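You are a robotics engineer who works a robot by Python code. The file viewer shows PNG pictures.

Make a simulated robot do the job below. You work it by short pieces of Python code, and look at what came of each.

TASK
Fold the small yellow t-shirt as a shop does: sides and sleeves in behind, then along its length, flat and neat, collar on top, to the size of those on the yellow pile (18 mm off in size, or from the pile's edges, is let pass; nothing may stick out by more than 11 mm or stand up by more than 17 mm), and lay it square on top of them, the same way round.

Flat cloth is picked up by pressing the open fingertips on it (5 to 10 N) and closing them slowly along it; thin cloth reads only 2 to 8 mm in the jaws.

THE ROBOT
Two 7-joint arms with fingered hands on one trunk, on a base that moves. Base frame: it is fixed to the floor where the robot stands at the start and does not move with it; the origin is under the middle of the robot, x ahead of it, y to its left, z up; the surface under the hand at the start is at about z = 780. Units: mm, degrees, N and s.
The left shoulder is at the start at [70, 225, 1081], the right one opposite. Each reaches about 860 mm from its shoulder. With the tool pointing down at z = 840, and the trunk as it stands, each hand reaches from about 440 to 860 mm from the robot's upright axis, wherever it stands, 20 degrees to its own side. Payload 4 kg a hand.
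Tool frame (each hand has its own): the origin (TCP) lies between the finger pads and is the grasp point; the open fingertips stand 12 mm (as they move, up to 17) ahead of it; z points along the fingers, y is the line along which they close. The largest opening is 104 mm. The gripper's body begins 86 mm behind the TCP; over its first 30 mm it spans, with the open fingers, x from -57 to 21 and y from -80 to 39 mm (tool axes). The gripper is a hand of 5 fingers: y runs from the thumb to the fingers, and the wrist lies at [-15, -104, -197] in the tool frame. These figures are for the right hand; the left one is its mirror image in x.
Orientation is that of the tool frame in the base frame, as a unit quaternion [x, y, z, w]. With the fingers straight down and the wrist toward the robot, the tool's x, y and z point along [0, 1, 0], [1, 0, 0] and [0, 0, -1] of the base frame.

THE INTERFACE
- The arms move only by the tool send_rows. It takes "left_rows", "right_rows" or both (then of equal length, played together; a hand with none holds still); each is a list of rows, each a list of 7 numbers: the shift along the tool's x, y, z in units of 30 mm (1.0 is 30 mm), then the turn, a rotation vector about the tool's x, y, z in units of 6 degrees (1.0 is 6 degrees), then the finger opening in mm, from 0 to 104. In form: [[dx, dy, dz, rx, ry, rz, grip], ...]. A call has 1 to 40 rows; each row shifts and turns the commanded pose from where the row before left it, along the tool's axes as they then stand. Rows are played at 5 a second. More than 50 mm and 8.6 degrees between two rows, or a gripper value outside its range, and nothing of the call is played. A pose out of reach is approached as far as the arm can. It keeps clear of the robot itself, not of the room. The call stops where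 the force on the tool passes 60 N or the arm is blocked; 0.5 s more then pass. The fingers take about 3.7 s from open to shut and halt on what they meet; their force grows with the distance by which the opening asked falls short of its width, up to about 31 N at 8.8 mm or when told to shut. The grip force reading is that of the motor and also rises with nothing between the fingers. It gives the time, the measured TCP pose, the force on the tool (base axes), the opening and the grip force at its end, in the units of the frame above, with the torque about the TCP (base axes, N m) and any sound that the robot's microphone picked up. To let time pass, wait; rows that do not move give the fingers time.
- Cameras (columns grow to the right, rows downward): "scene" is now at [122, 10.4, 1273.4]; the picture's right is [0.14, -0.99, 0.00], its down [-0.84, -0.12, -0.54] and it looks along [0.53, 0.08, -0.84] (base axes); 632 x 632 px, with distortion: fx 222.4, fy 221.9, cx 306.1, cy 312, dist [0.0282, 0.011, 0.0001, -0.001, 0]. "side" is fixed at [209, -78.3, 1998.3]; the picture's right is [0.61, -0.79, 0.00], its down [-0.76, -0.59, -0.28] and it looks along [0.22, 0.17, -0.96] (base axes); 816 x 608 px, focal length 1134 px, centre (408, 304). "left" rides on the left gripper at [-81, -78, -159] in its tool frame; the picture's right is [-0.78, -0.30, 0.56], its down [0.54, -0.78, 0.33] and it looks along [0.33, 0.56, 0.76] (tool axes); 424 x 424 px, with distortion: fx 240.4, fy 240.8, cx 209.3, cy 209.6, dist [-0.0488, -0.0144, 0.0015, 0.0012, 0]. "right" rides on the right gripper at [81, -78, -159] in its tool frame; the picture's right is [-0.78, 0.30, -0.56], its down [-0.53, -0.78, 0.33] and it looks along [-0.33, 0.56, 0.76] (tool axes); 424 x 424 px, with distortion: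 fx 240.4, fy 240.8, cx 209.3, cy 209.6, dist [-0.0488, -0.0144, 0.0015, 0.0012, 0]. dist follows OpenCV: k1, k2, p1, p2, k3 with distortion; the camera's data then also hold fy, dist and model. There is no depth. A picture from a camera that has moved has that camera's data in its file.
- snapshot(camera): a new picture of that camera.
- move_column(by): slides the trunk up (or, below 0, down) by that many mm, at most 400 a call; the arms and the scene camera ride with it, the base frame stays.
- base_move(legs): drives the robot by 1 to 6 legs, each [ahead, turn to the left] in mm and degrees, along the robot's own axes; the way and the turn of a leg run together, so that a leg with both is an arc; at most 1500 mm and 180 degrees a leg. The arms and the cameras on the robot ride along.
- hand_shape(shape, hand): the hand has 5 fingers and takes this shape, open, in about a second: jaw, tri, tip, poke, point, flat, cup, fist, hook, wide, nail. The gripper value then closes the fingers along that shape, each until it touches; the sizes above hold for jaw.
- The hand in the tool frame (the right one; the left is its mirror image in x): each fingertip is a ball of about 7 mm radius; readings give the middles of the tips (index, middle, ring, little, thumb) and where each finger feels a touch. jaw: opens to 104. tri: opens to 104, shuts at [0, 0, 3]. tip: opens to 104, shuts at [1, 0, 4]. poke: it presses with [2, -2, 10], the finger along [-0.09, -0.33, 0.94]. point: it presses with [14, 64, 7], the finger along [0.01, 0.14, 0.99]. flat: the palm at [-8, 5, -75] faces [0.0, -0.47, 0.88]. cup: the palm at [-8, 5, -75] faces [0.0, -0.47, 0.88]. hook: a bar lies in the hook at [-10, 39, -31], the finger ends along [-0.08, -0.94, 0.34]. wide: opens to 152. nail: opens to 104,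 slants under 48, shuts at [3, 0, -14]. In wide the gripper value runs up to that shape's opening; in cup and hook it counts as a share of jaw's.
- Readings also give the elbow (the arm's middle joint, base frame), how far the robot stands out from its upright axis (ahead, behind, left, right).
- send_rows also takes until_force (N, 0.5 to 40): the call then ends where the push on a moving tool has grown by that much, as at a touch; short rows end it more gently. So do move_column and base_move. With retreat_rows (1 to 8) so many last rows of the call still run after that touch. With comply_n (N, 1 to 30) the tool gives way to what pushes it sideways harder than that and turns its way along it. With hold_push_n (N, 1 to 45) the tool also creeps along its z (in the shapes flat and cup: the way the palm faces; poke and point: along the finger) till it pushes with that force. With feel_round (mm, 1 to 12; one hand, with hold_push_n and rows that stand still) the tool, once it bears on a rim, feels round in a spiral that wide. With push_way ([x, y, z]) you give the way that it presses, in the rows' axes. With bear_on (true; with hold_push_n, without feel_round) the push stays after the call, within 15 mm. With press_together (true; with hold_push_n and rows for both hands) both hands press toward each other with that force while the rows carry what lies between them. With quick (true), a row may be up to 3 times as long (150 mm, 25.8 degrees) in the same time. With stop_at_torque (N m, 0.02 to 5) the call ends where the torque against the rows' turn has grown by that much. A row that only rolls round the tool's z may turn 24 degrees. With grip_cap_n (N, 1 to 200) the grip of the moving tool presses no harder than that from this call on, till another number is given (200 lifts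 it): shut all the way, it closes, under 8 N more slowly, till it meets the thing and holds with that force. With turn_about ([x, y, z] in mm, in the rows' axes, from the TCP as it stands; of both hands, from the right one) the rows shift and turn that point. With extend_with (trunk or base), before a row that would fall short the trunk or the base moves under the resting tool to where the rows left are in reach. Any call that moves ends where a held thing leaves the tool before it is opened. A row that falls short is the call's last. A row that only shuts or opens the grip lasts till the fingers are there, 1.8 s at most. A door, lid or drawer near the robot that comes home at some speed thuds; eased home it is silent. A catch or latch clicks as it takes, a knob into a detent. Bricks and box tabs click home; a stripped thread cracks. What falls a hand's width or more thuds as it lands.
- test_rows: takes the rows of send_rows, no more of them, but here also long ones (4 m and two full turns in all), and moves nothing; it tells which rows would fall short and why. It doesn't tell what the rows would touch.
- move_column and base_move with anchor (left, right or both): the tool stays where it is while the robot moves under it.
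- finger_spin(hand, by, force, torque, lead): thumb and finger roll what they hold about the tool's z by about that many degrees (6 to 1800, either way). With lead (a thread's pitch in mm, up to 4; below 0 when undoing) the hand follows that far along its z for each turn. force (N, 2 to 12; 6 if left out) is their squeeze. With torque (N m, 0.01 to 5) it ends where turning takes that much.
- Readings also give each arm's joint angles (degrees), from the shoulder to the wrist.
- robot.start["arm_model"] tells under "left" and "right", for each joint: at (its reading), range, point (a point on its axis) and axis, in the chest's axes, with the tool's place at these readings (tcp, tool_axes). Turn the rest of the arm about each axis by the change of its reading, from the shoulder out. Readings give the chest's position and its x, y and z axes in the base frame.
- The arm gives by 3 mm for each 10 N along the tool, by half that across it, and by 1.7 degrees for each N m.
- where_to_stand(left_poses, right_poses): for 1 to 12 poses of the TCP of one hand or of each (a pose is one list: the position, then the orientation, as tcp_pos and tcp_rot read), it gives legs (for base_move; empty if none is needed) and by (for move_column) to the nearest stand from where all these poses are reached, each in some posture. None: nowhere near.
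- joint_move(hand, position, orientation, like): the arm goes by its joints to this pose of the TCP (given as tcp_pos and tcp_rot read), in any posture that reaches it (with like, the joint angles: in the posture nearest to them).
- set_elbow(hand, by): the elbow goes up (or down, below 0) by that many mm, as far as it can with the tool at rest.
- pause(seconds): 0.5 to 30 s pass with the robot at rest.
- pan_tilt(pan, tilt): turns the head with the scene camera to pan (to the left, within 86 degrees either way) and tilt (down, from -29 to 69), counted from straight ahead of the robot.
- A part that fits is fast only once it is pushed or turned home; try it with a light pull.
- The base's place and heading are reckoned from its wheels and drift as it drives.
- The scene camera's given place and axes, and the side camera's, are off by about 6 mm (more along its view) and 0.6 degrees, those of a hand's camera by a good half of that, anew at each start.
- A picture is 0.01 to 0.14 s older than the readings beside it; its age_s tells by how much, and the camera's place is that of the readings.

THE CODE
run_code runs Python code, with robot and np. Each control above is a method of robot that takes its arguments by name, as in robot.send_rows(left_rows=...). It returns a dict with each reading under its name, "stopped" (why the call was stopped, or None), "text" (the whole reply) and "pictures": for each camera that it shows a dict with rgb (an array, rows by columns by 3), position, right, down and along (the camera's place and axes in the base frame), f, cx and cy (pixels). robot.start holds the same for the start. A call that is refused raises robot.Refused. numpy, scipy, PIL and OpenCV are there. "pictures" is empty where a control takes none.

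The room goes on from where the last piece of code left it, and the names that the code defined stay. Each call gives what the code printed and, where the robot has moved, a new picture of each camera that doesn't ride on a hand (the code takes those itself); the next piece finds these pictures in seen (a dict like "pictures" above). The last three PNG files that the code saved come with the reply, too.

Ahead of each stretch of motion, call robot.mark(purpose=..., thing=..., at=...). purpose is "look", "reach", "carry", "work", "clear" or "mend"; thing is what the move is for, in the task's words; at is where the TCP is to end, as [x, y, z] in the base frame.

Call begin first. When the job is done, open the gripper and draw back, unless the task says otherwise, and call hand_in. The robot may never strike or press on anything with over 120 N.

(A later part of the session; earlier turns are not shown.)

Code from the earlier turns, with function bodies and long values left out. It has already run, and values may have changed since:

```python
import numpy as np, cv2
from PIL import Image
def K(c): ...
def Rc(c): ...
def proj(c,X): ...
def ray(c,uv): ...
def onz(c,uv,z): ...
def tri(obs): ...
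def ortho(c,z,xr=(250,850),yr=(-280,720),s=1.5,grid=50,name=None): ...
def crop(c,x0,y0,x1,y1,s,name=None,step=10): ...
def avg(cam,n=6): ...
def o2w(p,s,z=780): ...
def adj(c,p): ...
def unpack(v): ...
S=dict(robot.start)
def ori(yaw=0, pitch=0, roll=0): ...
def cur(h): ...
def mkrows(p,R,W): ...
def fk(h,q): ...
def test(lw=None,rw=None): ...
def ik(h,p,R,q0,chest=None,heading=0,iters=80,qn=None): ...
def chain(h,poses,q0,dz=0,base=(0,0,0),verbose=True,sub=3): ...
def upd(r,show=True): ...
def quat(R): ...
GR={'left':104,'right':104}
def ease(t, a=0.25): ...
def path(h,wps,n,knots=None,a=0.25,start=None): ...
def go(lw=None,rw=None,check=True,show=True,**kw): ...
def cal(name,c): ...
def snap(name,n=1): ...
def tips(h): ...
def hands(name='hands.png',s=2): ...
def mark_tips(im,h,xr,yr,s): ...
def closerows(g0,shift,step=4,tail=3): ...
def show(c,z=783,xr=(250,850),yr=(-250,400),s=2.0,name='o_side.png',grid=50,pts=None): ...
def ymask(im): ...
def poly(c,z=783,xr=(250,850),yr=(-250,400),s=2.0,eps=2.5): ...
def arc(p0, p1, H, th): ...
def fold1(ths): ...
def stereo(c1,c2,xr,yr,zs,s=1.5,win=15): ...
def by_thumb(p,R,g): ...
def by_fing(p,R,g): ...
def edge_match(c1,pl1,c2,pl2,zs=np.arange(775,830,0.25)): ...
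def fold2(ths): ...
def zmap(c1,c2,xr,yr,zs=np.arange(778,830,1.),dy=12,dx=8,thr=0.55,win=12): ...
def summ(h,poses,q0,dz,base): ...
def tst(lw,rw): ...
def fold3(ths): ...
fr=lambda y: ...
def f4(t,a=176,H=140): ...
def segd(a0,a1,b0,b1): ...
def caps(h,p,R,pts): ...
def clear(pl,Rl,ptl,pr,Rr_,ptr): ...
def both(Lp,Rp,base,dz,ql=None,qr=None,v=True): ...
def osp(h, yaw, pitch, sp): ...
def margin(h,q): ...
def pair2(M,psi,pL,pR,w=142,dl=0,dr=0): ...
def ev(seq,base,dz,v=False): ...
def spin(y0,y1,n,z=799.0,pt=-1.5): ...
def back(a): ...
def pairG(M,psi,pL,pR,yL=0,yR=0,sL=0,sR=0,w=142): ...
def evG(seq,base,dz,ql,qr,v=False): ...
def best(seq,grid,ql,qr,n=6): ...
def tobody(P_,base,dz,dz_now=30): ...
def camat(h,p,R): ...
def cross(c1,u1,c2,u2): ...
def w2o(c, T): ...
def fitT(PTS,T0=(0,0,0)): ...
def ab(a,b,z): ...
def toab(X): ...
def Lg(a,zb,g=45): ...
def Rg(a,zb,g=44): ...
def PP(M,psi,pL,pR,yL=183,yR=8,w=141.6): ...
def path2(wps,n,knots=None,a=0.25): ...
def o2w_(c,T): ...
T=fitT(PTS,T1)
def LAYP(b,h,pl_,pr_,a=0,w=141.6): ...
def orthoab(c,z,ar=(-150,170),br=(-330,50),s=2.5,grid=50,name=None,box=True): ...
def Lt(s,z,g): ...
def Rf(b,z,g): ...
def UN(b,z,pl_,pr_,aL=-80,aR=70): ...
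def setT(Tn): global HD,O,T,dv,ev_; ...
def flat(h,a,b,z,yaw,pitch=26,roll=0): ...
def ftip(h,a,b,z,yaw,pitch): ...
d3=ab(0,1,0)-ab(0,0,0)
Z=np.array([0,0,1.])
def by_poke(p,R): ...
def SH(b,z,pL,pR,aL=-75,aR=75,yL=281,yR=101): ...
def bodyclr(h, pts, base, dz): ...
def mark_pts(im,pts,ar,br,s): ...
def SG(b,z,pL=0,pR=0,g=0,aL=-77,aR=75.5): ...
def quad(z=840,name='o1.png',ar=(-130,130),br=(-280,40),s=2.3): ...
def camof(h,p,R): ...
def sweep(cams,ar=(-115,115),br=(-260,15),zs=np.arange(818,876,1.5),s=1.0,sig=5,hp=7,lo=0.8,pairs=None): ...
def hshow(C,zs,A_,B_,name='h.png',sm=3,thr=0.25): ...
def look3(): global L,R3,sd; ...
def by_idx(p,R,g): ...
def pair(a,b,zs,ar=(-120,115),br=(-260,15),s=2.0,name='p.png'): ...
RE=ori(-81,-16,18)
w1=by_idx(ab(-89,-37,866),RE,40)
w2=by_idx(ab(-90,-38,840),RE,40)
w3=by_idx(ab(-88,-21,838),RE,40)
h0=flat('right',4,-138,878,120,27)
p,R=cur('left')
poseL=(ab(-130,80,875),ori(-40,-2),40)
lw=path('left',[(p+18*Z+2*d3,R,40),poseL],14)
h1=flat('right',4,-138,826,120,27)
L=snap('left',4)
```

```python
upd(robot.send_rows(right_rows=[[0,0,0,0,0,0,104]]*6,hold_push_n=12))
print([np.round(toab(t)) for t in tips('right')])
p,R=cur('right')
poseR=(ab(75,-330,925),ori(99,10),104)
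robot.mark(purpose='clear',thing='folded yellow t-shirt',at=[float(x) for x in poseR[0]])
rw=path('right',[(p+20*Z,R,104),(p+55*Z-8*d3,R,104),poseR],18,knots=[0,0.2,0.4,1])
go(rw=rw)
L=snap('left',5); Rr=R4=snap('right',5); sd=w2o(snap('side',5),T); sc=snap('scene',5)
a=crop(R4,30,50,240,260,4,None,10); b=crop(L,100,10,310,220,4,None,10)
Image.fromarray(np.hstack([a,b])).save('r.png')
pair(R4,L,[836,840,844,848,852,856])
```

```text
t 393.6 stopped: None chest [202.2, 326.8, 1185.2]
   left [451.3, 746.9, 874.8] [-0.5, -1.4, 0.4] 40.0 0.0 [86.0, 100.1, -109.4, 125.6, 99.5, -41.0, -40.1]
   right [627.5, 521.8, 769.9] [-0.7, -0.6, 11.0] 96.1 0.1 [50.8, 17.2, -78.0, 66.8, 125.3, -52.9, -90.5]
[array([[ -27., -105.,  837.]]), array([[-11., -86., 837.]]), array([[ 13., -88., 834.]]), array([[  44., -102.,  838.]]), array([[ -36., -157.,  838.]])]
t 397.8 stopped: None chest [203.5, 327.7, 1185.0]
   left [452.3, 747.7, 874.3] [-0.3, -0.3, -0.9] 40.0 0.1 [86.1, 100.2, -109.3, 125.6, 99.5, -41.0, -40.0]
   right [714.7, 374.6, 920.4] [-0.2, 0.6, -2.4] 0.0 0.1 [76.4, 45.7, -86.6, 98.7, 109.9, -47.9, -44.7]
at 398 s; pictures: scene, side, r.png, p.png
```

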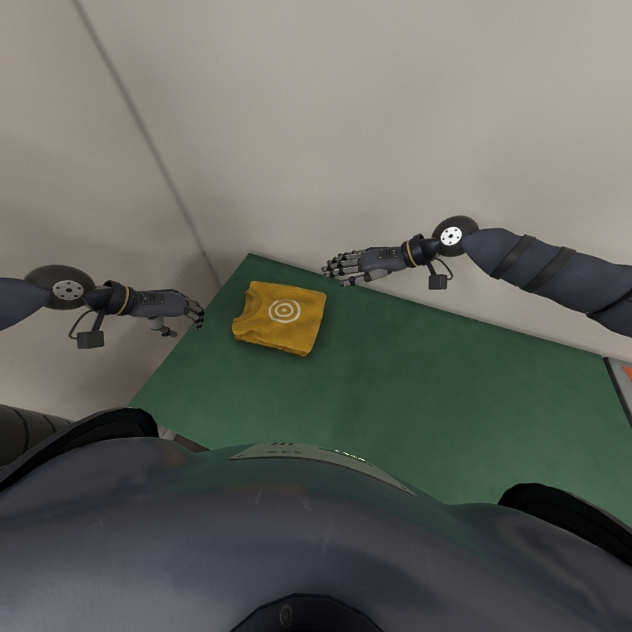

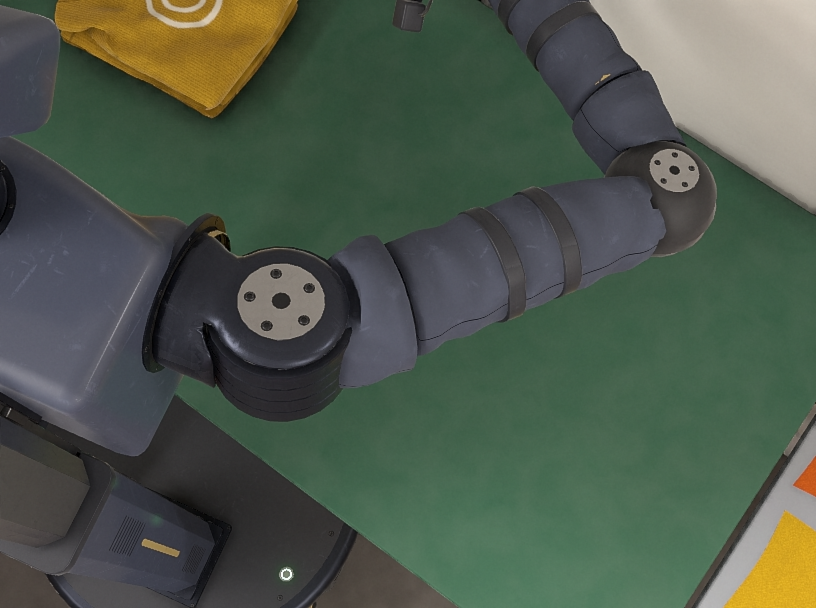

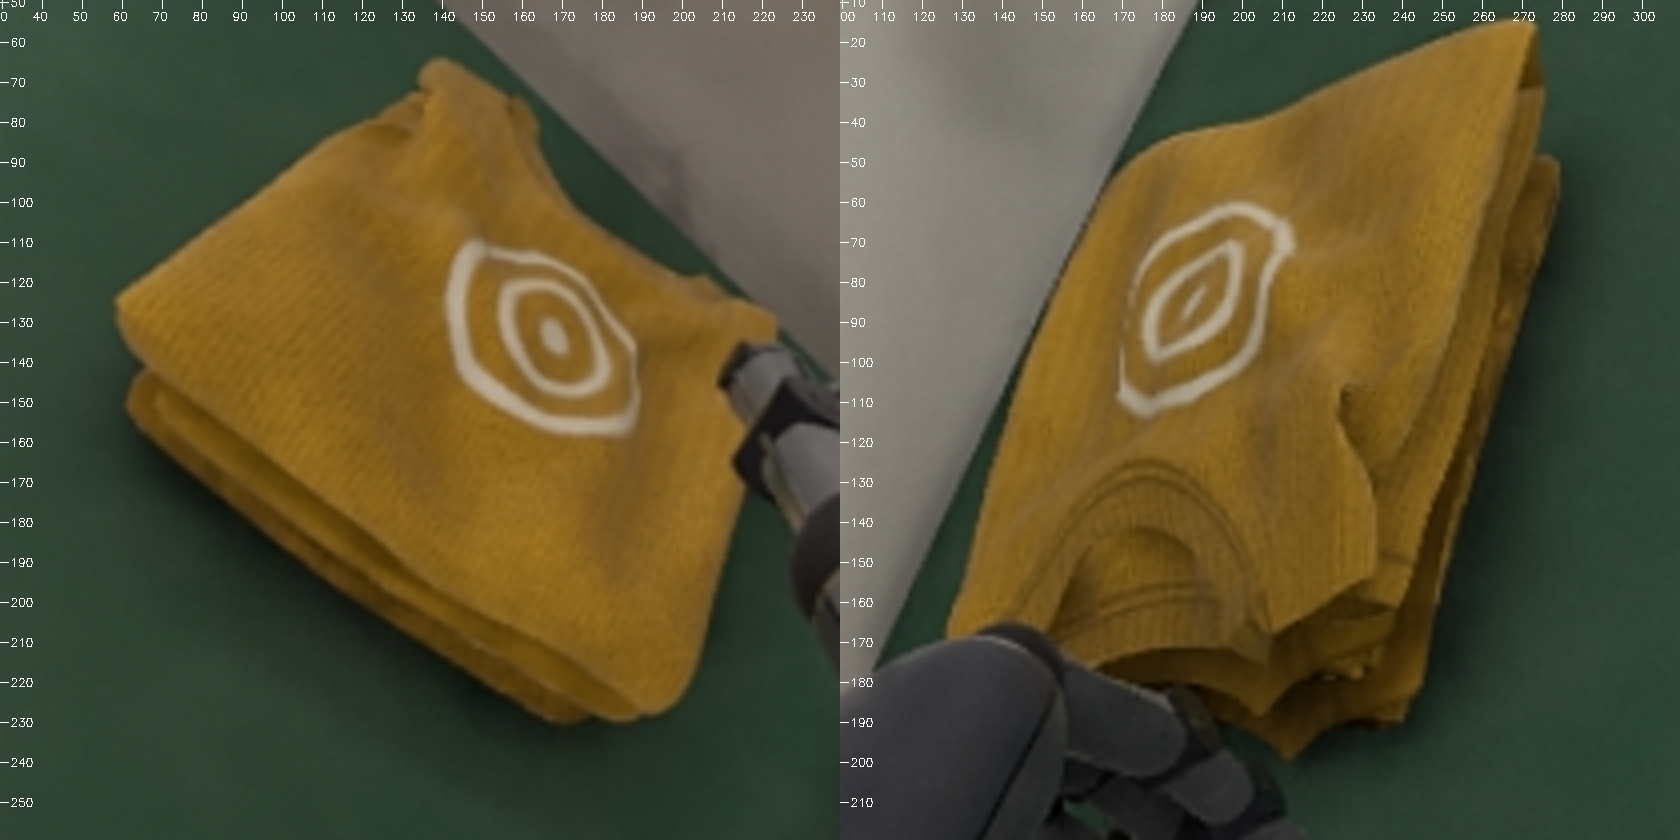

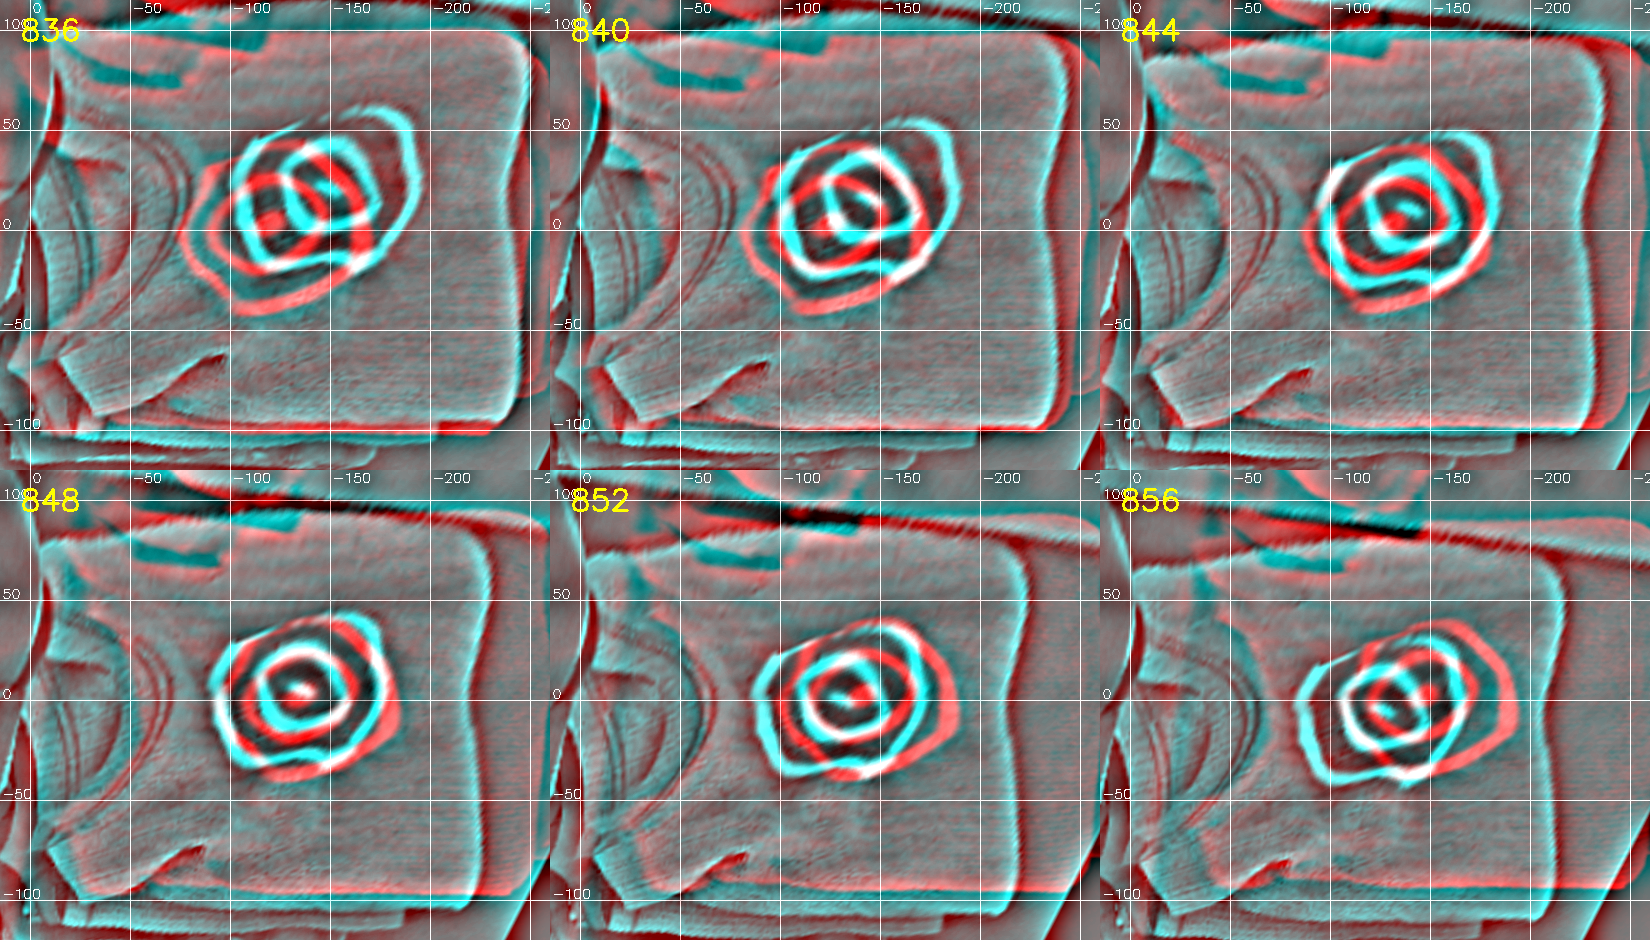

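```python
C=sweep([R4,L,sd],zs=np.arange(828,866,1.0),sig=5,hp=5,lo=0.7); H,q=hshow(*C,thr=0.2)
quad(846)
```

```text
at 398 s; pictures: h.png, o1.png
```

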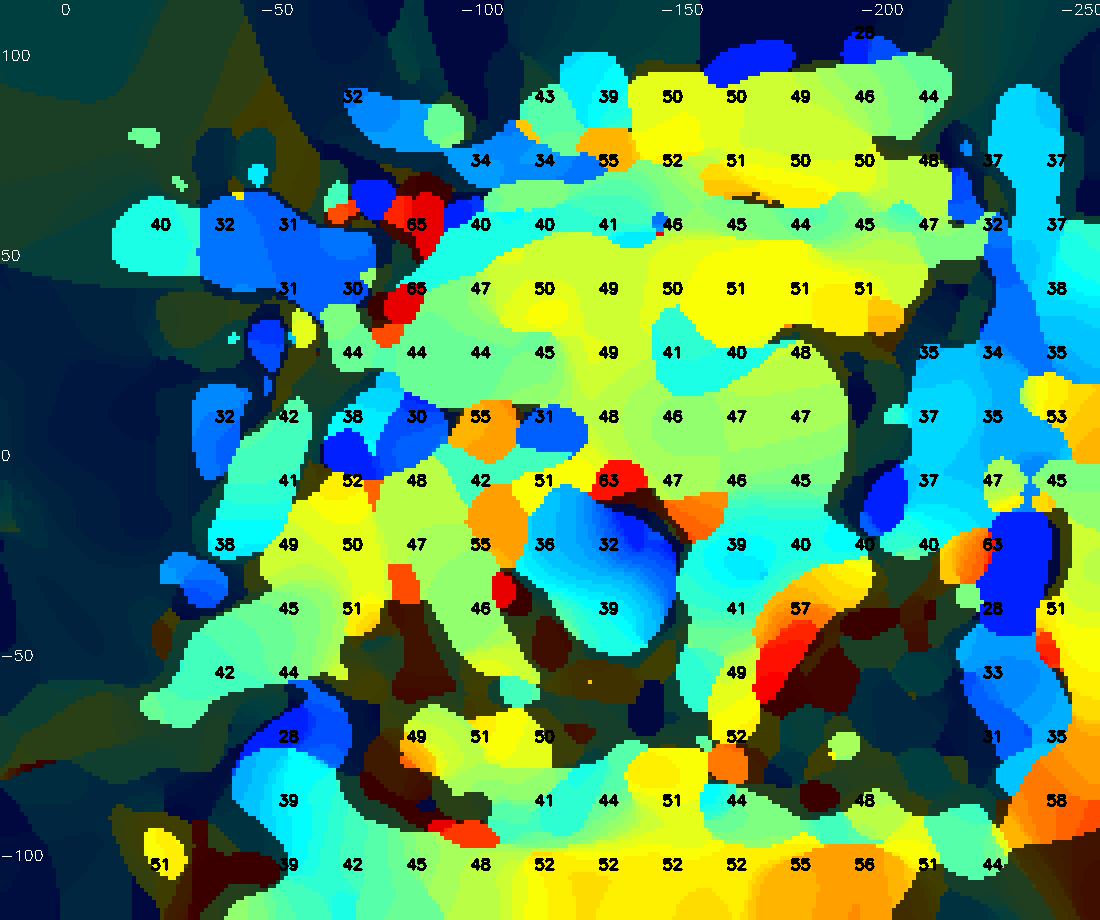

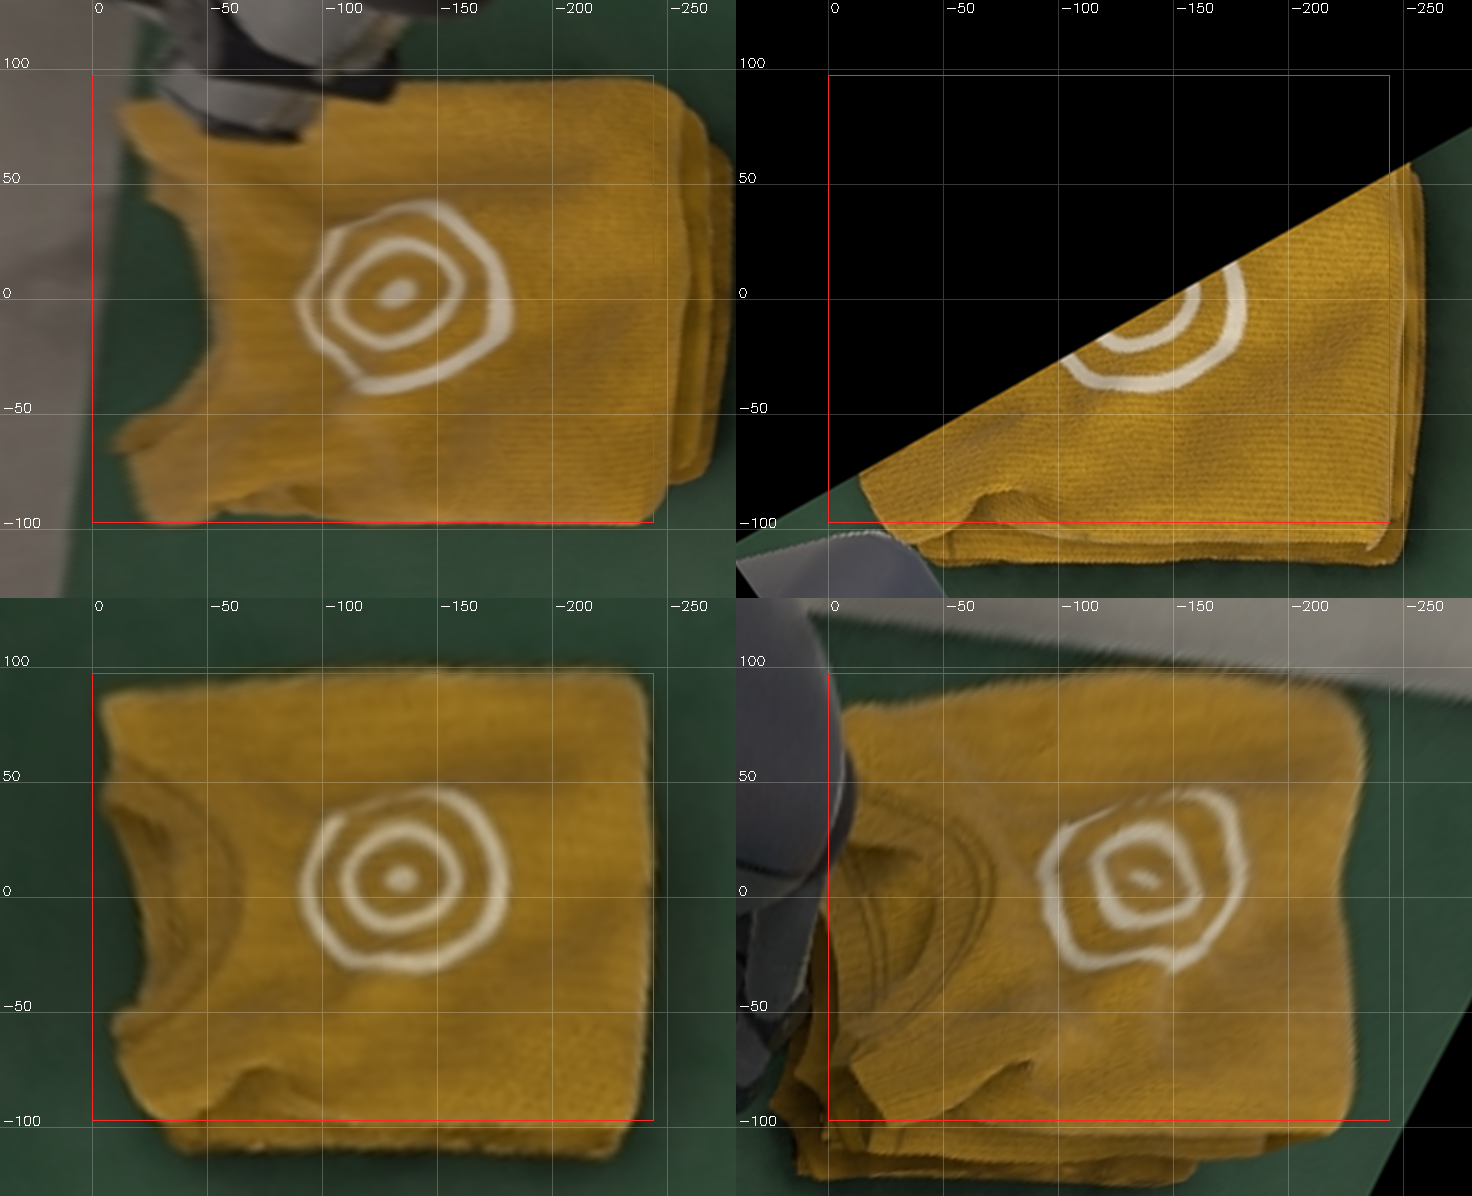

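```python
f0=flat('right',60,-140,872,102,27); f1=flat('right',60,-140,834,102,27)
n0=flat('right',-45,-112,872,120,27); n1=flat('right',-45,-112,833.5,120,27)
rw=path('right',[f0,f1],18,knots=[0,0.62,1])+[f1]*3
robot.mark(purpose='work',thing='folded yellow t-shirt',at=[float(x) for x in f1[0]])
go(rw=rw)
print([np.round(toab(t)) for t in tips('right')])
m=flat('right',10,-126,884,111,27)
rw=path('right',[(f1[0]+30*Z,f1[1],104),m,(n1[0]+30*Z,n1[1],104),n1],19,knots=[0,0.27,0.48,0.69,1])+[n1]*3
robot.mark(purpose='work',thing='folded yellow t-shirt',at=[float(x) for x in n1[0]])
go(rw=rw)
print([np.round(toab(t)) for t in tips('right')])
L=snap('left',4); crop(L,100,0,320,220,5,'l.png',10)
```

```text
t 402.4 stopped: None chest [202.6, 327.4, 1185.7]
   left [451.6, 747.3, 874.6] [0.7, 0.6, 1.2] 40.0 0.0 [86.0, 100.1, -109.4, 125.5, 99.5, -40.9, -40.1]
   right [672.1, 524.9, 770.9] [-0.3, -0.2, 5.7] 96.1 0.0 [49.2, 21.2, -76.8, 72.2, 120.0, -36.8, -78.4]
[array([[  38., -100.,  836.]]), array([[ 61., -87., 836.]]), array([[ 83., -96., 836.]]), array([[ 108., -118.,  838.]]), array([[  13., -147.,  839.]])]
t 407.4 stopped: None chest [202.1, 326.7, 1185.8]
   left [451.2, 746.8, 874.9] [0.5, 1.1, 1.1] 40.0 0.2 [86.0, 100.1, -109.5, 125.5, 99.5, -40.9, -40.1]
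   right [575.1, 538.2, 769.5] [-2.0, -1.2, 12.2] 96.1 0.1 [48.7, 17.7, -80.6, 76.2, 119.4, -45.7, -82.8]
[array([[-78., -81., 836.]]), array([[-60., -63., 836.]]), array([[-36., -64., 835.]]), array([[ -7., -77., 843.]]), array([[ -87., -135.,  836.]])]
at 408 s; pictures: scene, side, l.png
```

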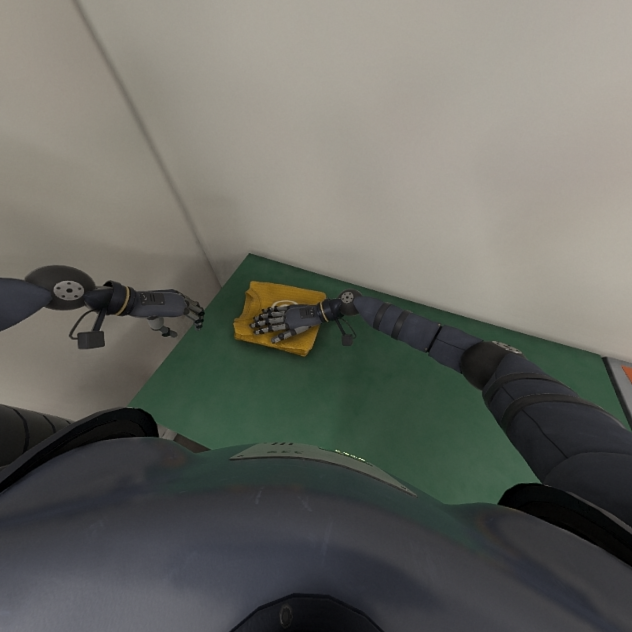

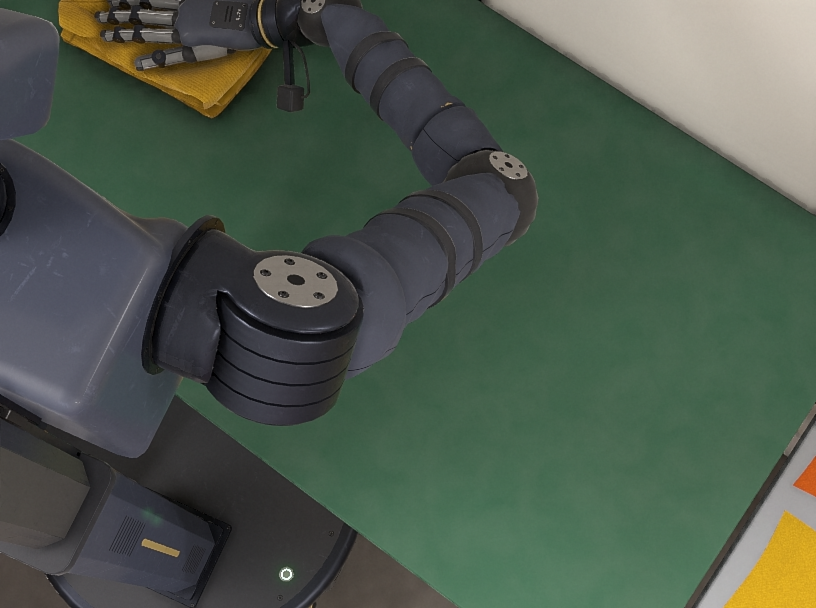

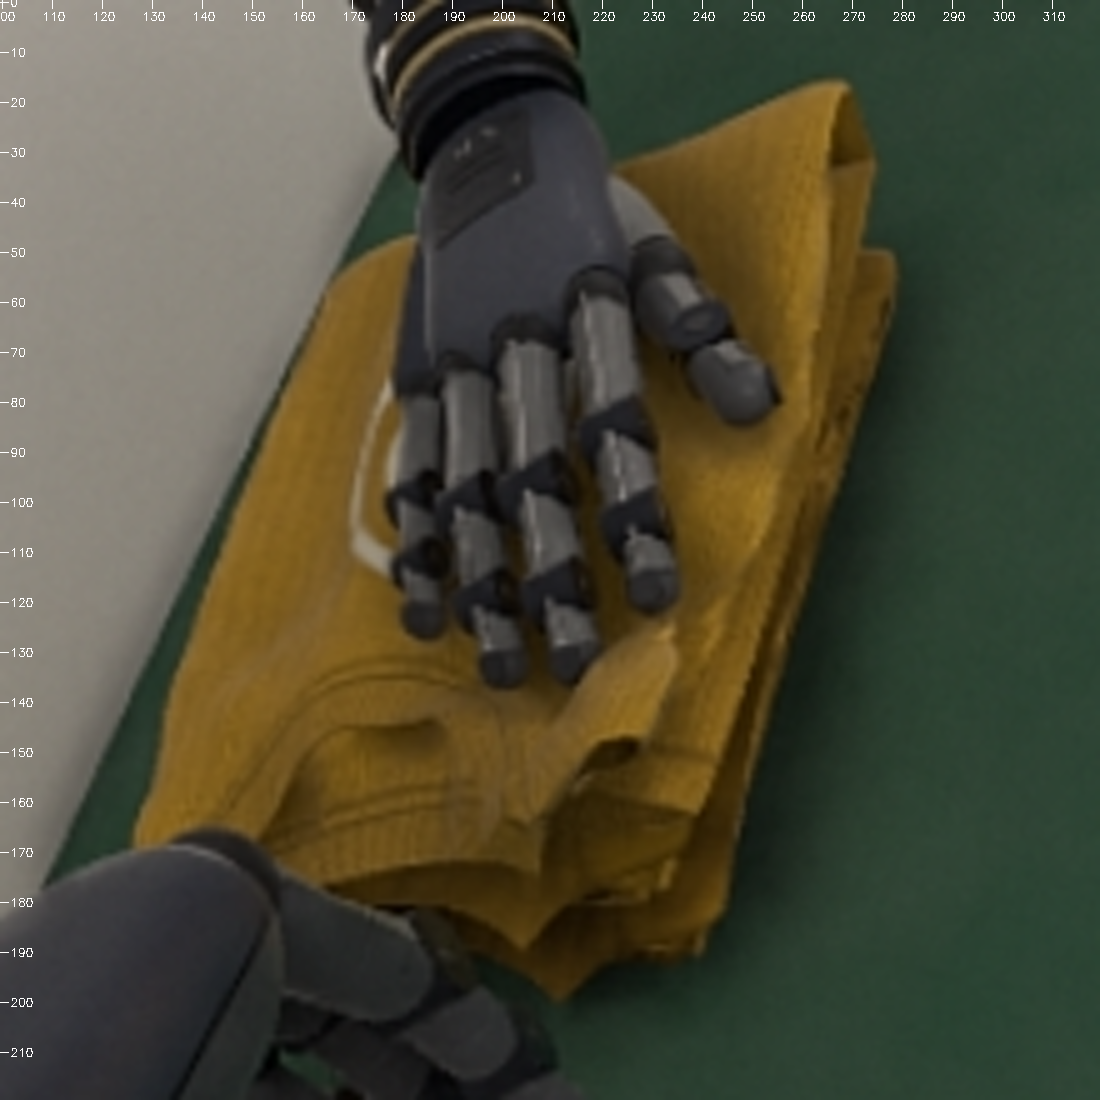

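```python
p,R=cur('right')
poseR=(ab(80,-345,925),ori(95,10),104)
robot.mark(purpose='clear',thing='folded yellow t-shirt',at=[float(x) for x in poseR[0]])
rw=path('right',[(p+20*Z,R,104),(p+55*Z-8*d3,R,104),poseR],18,knots=[0,0.2,0.4,1])
go(rw=rw)
L=snap('left',5); Rr=R5=snap('right',5); sd=w2o(snap('side',5),T); sc=snap('scene',5)
a=crop(R5,30,40,240,250,4,None,10); b=crop(L,100,10,310,220,4,None,10)
Image.fromarray(np.hstack([a,b])).save('r.png')
pair(R5,L,[836,840,844,848,852,856])
quad(844)
```

```text
t 411.8 stopped: None chest [203.5, 327.5, 1185.0]
   left [452.2, 747.4, 874.5] [0.5, 0.8, 1.6] 40.0 0.0 [86.1, 100.2, -109.3, 125.6, 99.6, -41.1, -40.0]
   right [722.9, 359.9, 919.9] [-0.9, -0.1, -0.8] 96.1 0.0 [76.6, 48.4, -87.2, 99.7, 109.4, -45.9, -43.0]
at 412 s; pictures: scene, side, r.png, p.png, o1.png
```

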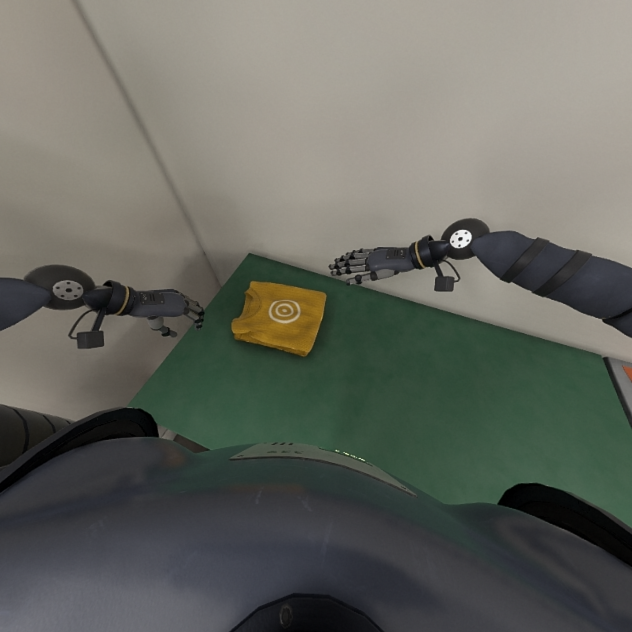

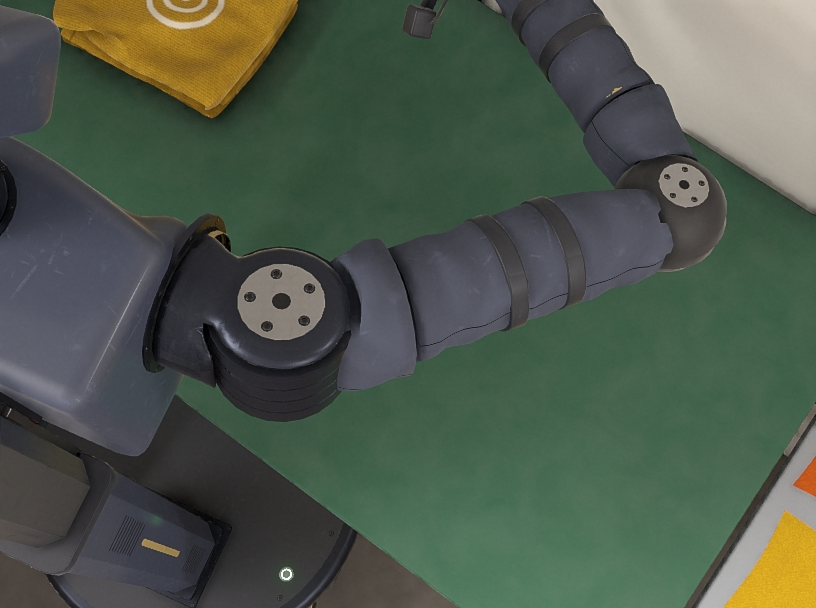

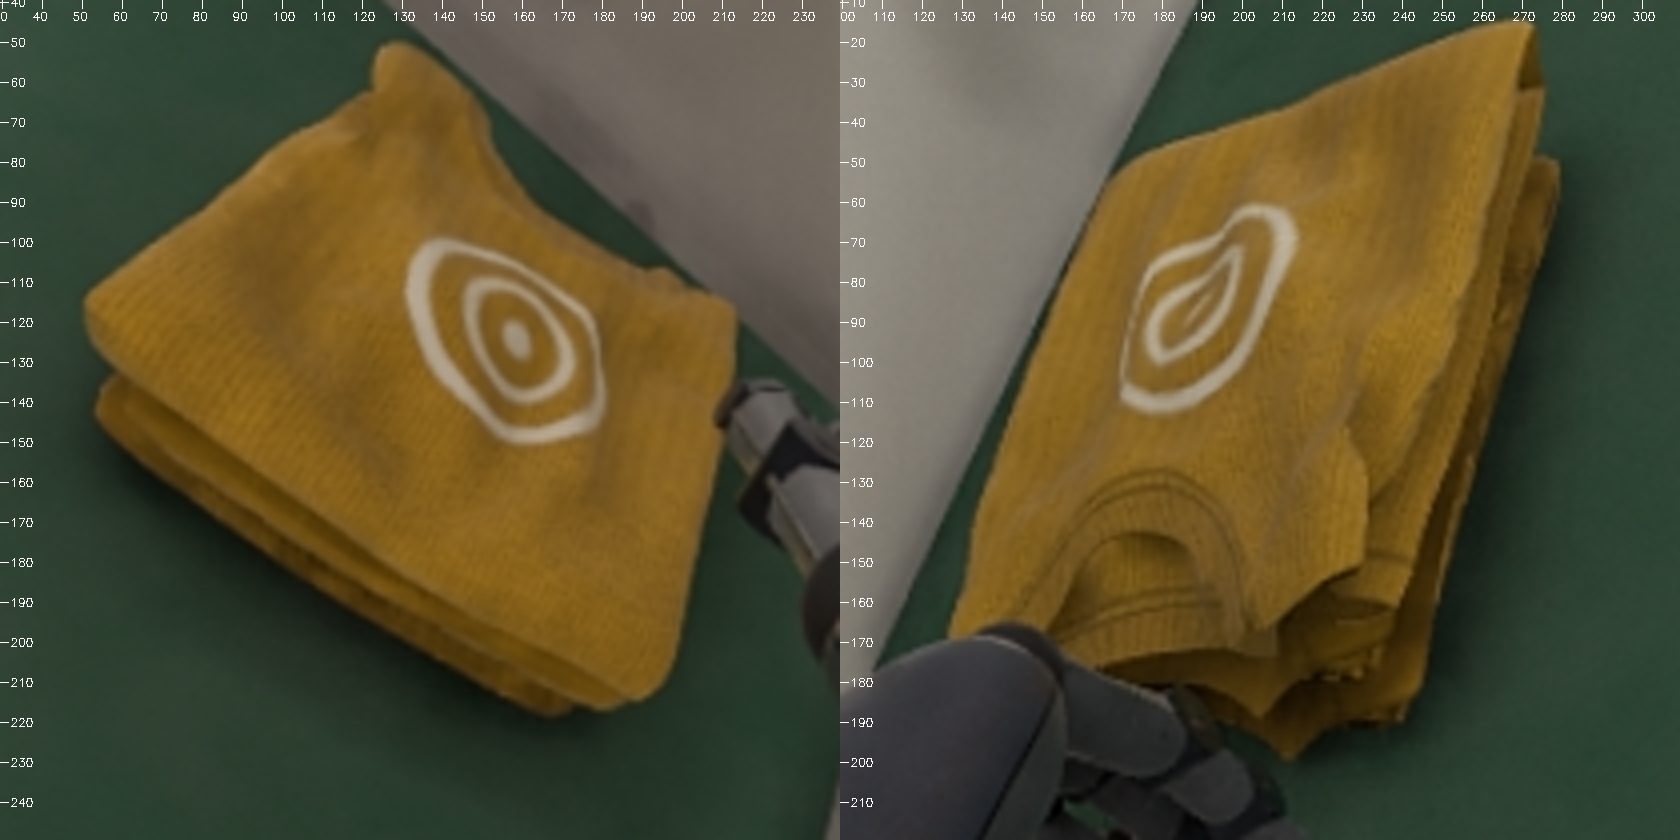

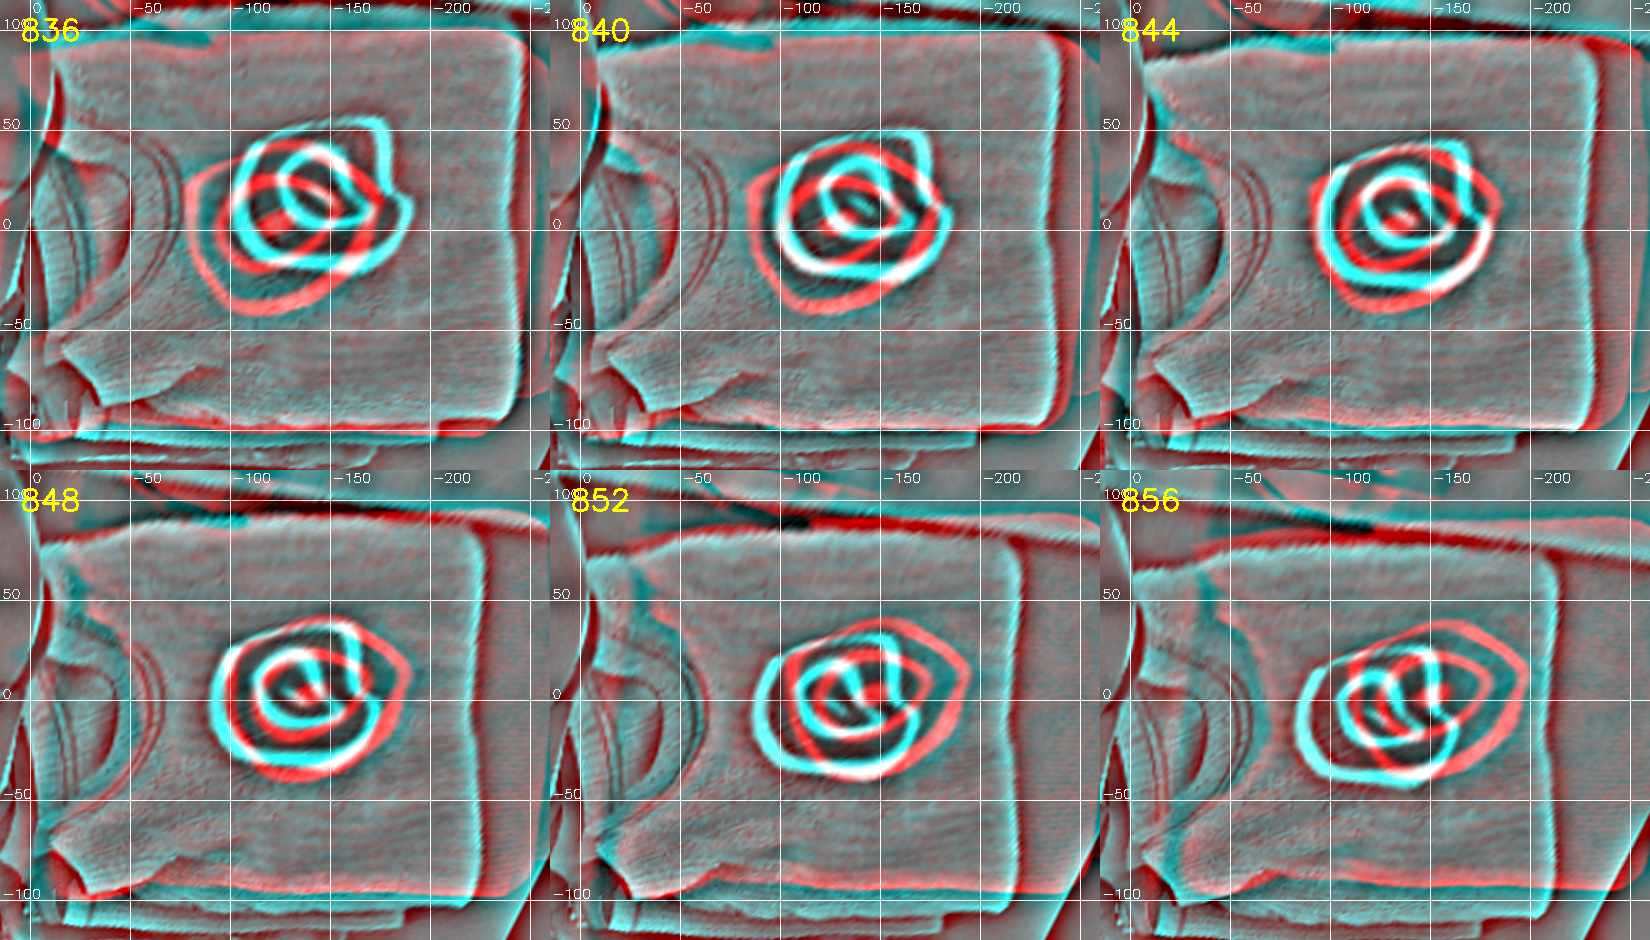

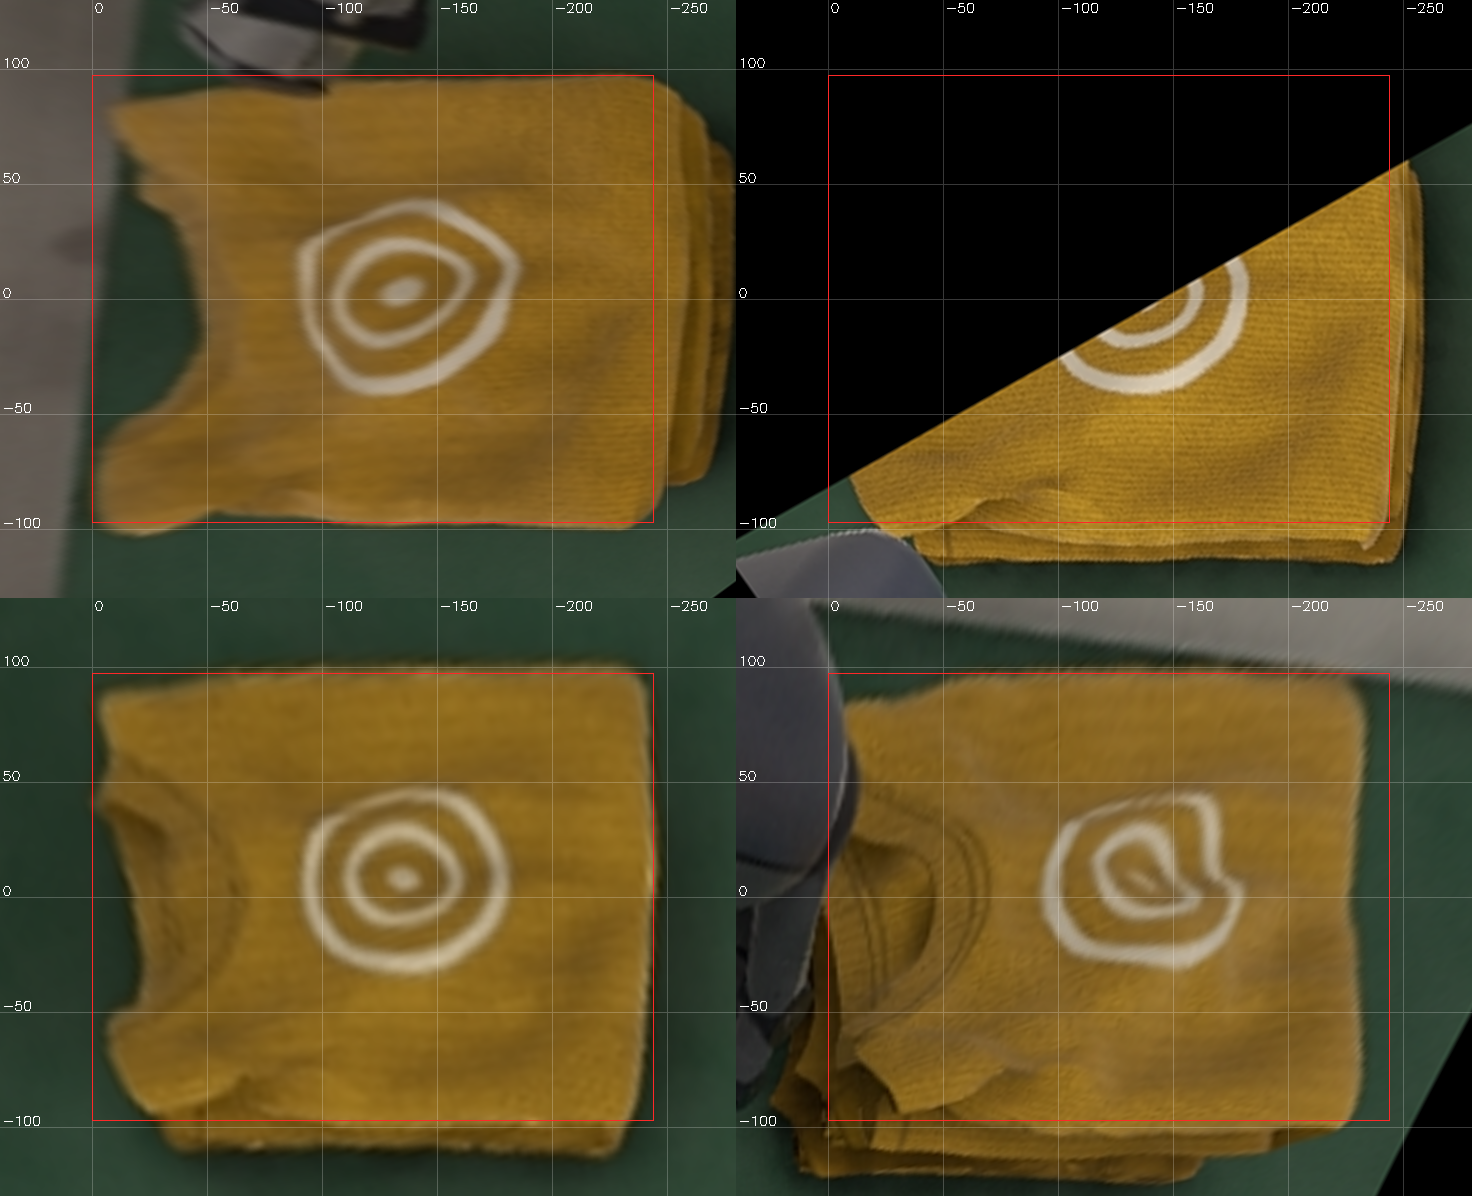

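```python
n0=flat('right',-62,-58,880,116,27); n1=flat('right',-62,-58,832.5,116,27)
rw=path('right',[n0,n1],22,knots=[0,0.64,1])+[n1]*3
tst(None,rw)
robot.mark(purpose='work',thing='near shoulder of the yellow t-shirt',at=[float(x) for x in n1[0]])
go(rw=rw)
print([np.round(toab(t)) for t in tips('right')])
L=snap('left',4); crop(L,100,0,320,220,5,'l.png',10)
```

```text
every row is in reach
t 417.3 stopped: None chest [203.0, 327.4, 1184.9]
   left [451.9, 747.3, 874.5] [0.8, 1.3, 2.0] 40.0 0.1 [86.1, 100.2, -109.3, 125.6, 99.5, -41.0, -40.0]
   right [548.9, 589.7, 769.9] [0.6, -0.5, 6.5] 0.0 0.1 [48.6, 12.0, -83.3, 76.9, 112.2, -36.8, -73.1]
[array([[-90., -23., 836.]]), array([[-73.,  -6., 835.]]), array([[-50.,  -8., 836.]]), array([[-20., -25., 836.]]), array([[-104.,  -76.,  838.]])]
at 418 s; pictures: scene, side, l.png
```

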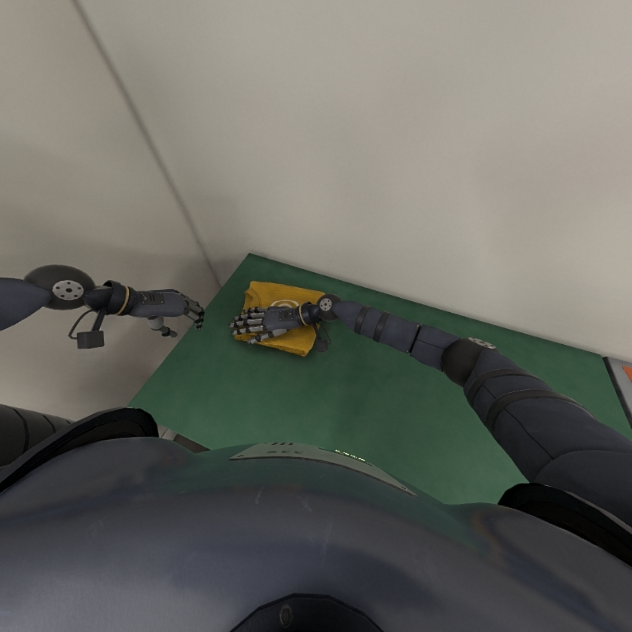

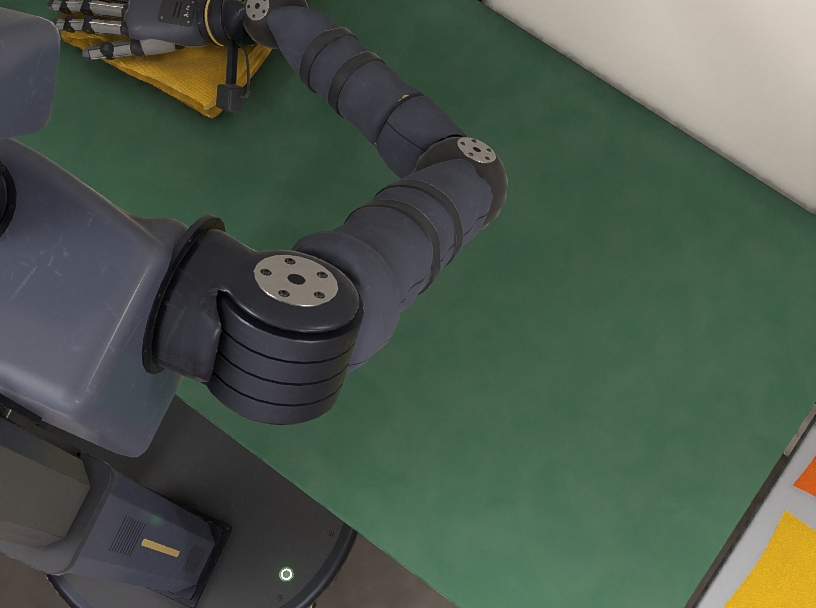

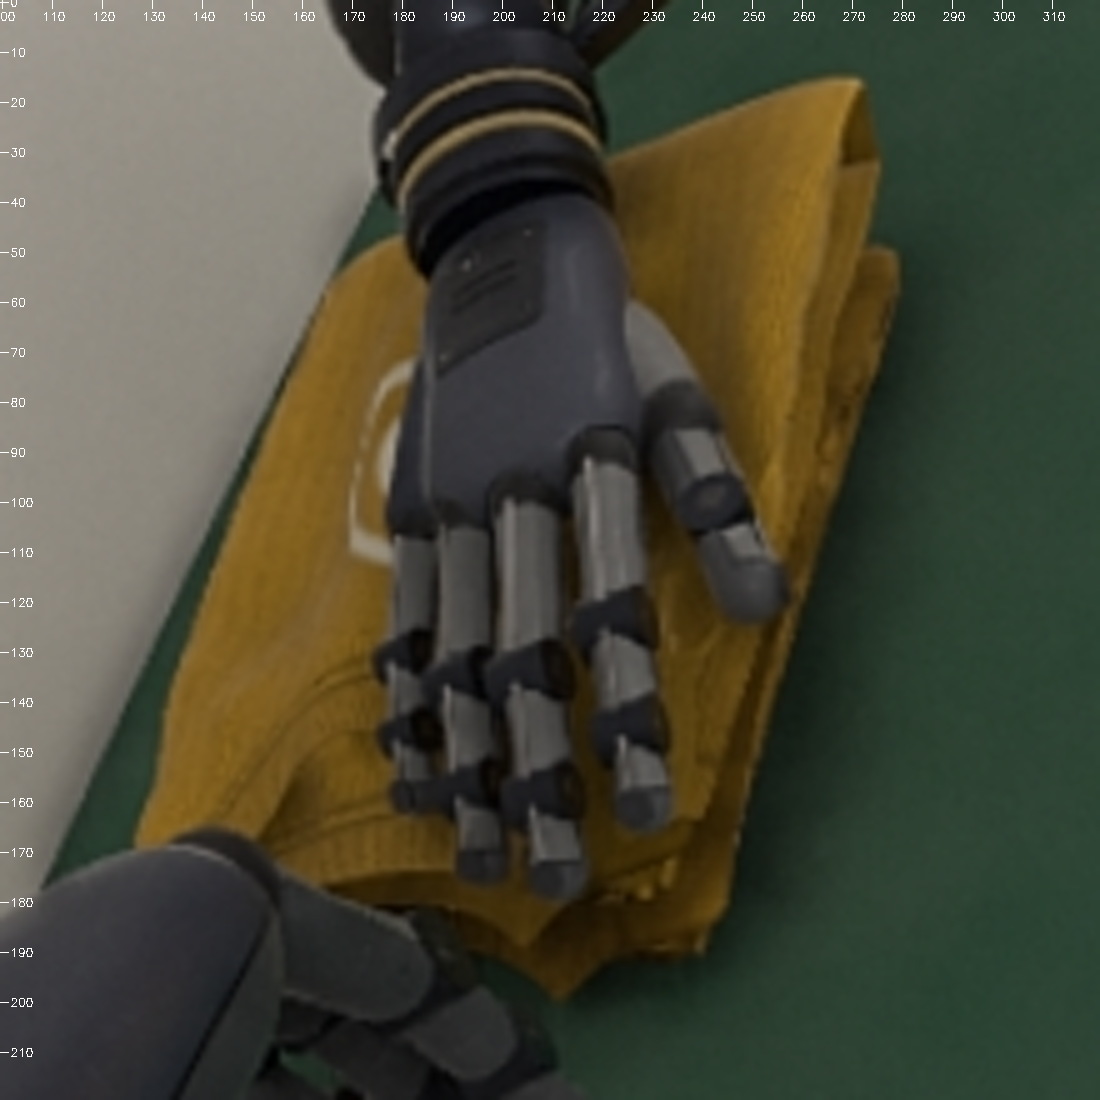

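```python
p,R=cur('right'); poseR=(ab(80,-345,925),ori(95,10),104)
print(p,poseR[0])
robot.mark(purpose='clear',thing='folded yellow t-shirt',at=[float(x) for x in poseR[0]])
r=go(rw=path('right',[(p+20*Z,R,104),(p+55*Z-8*d3,R,104),poseR],20,knots=[0,0.2,0.4,1]))
L=snap('left',5); Rr=R5=snap('right',5); sd=w2o(snap('side',5),T); sc=snap('scene',5)
pair(R5,L,[836,840,844,848,852,856]); quad(844)
```

```text
[548.9 589.7 769.9] [722.78721986 358.69504131 925.        ]
t 422.0 stopped: None chest [203.5, 327.6, 1185.2]
   left [452.2, 747.5, 874.4] [0.2, 1.3, 2.3] 40.0 0.1 [86.0, 100.2, -109.4, 125.6, 99.5, -41.0, -40.0]
   right [722.6, 358.2, 921.3] [-0.1, 0.5, -0.8] 0.0 0.1 [75.6, 48.9, -86.0, 99.8, 109.8, -46.1, -43.8]
at 422 s; pictures: scene, side, p.png, o1.png
```

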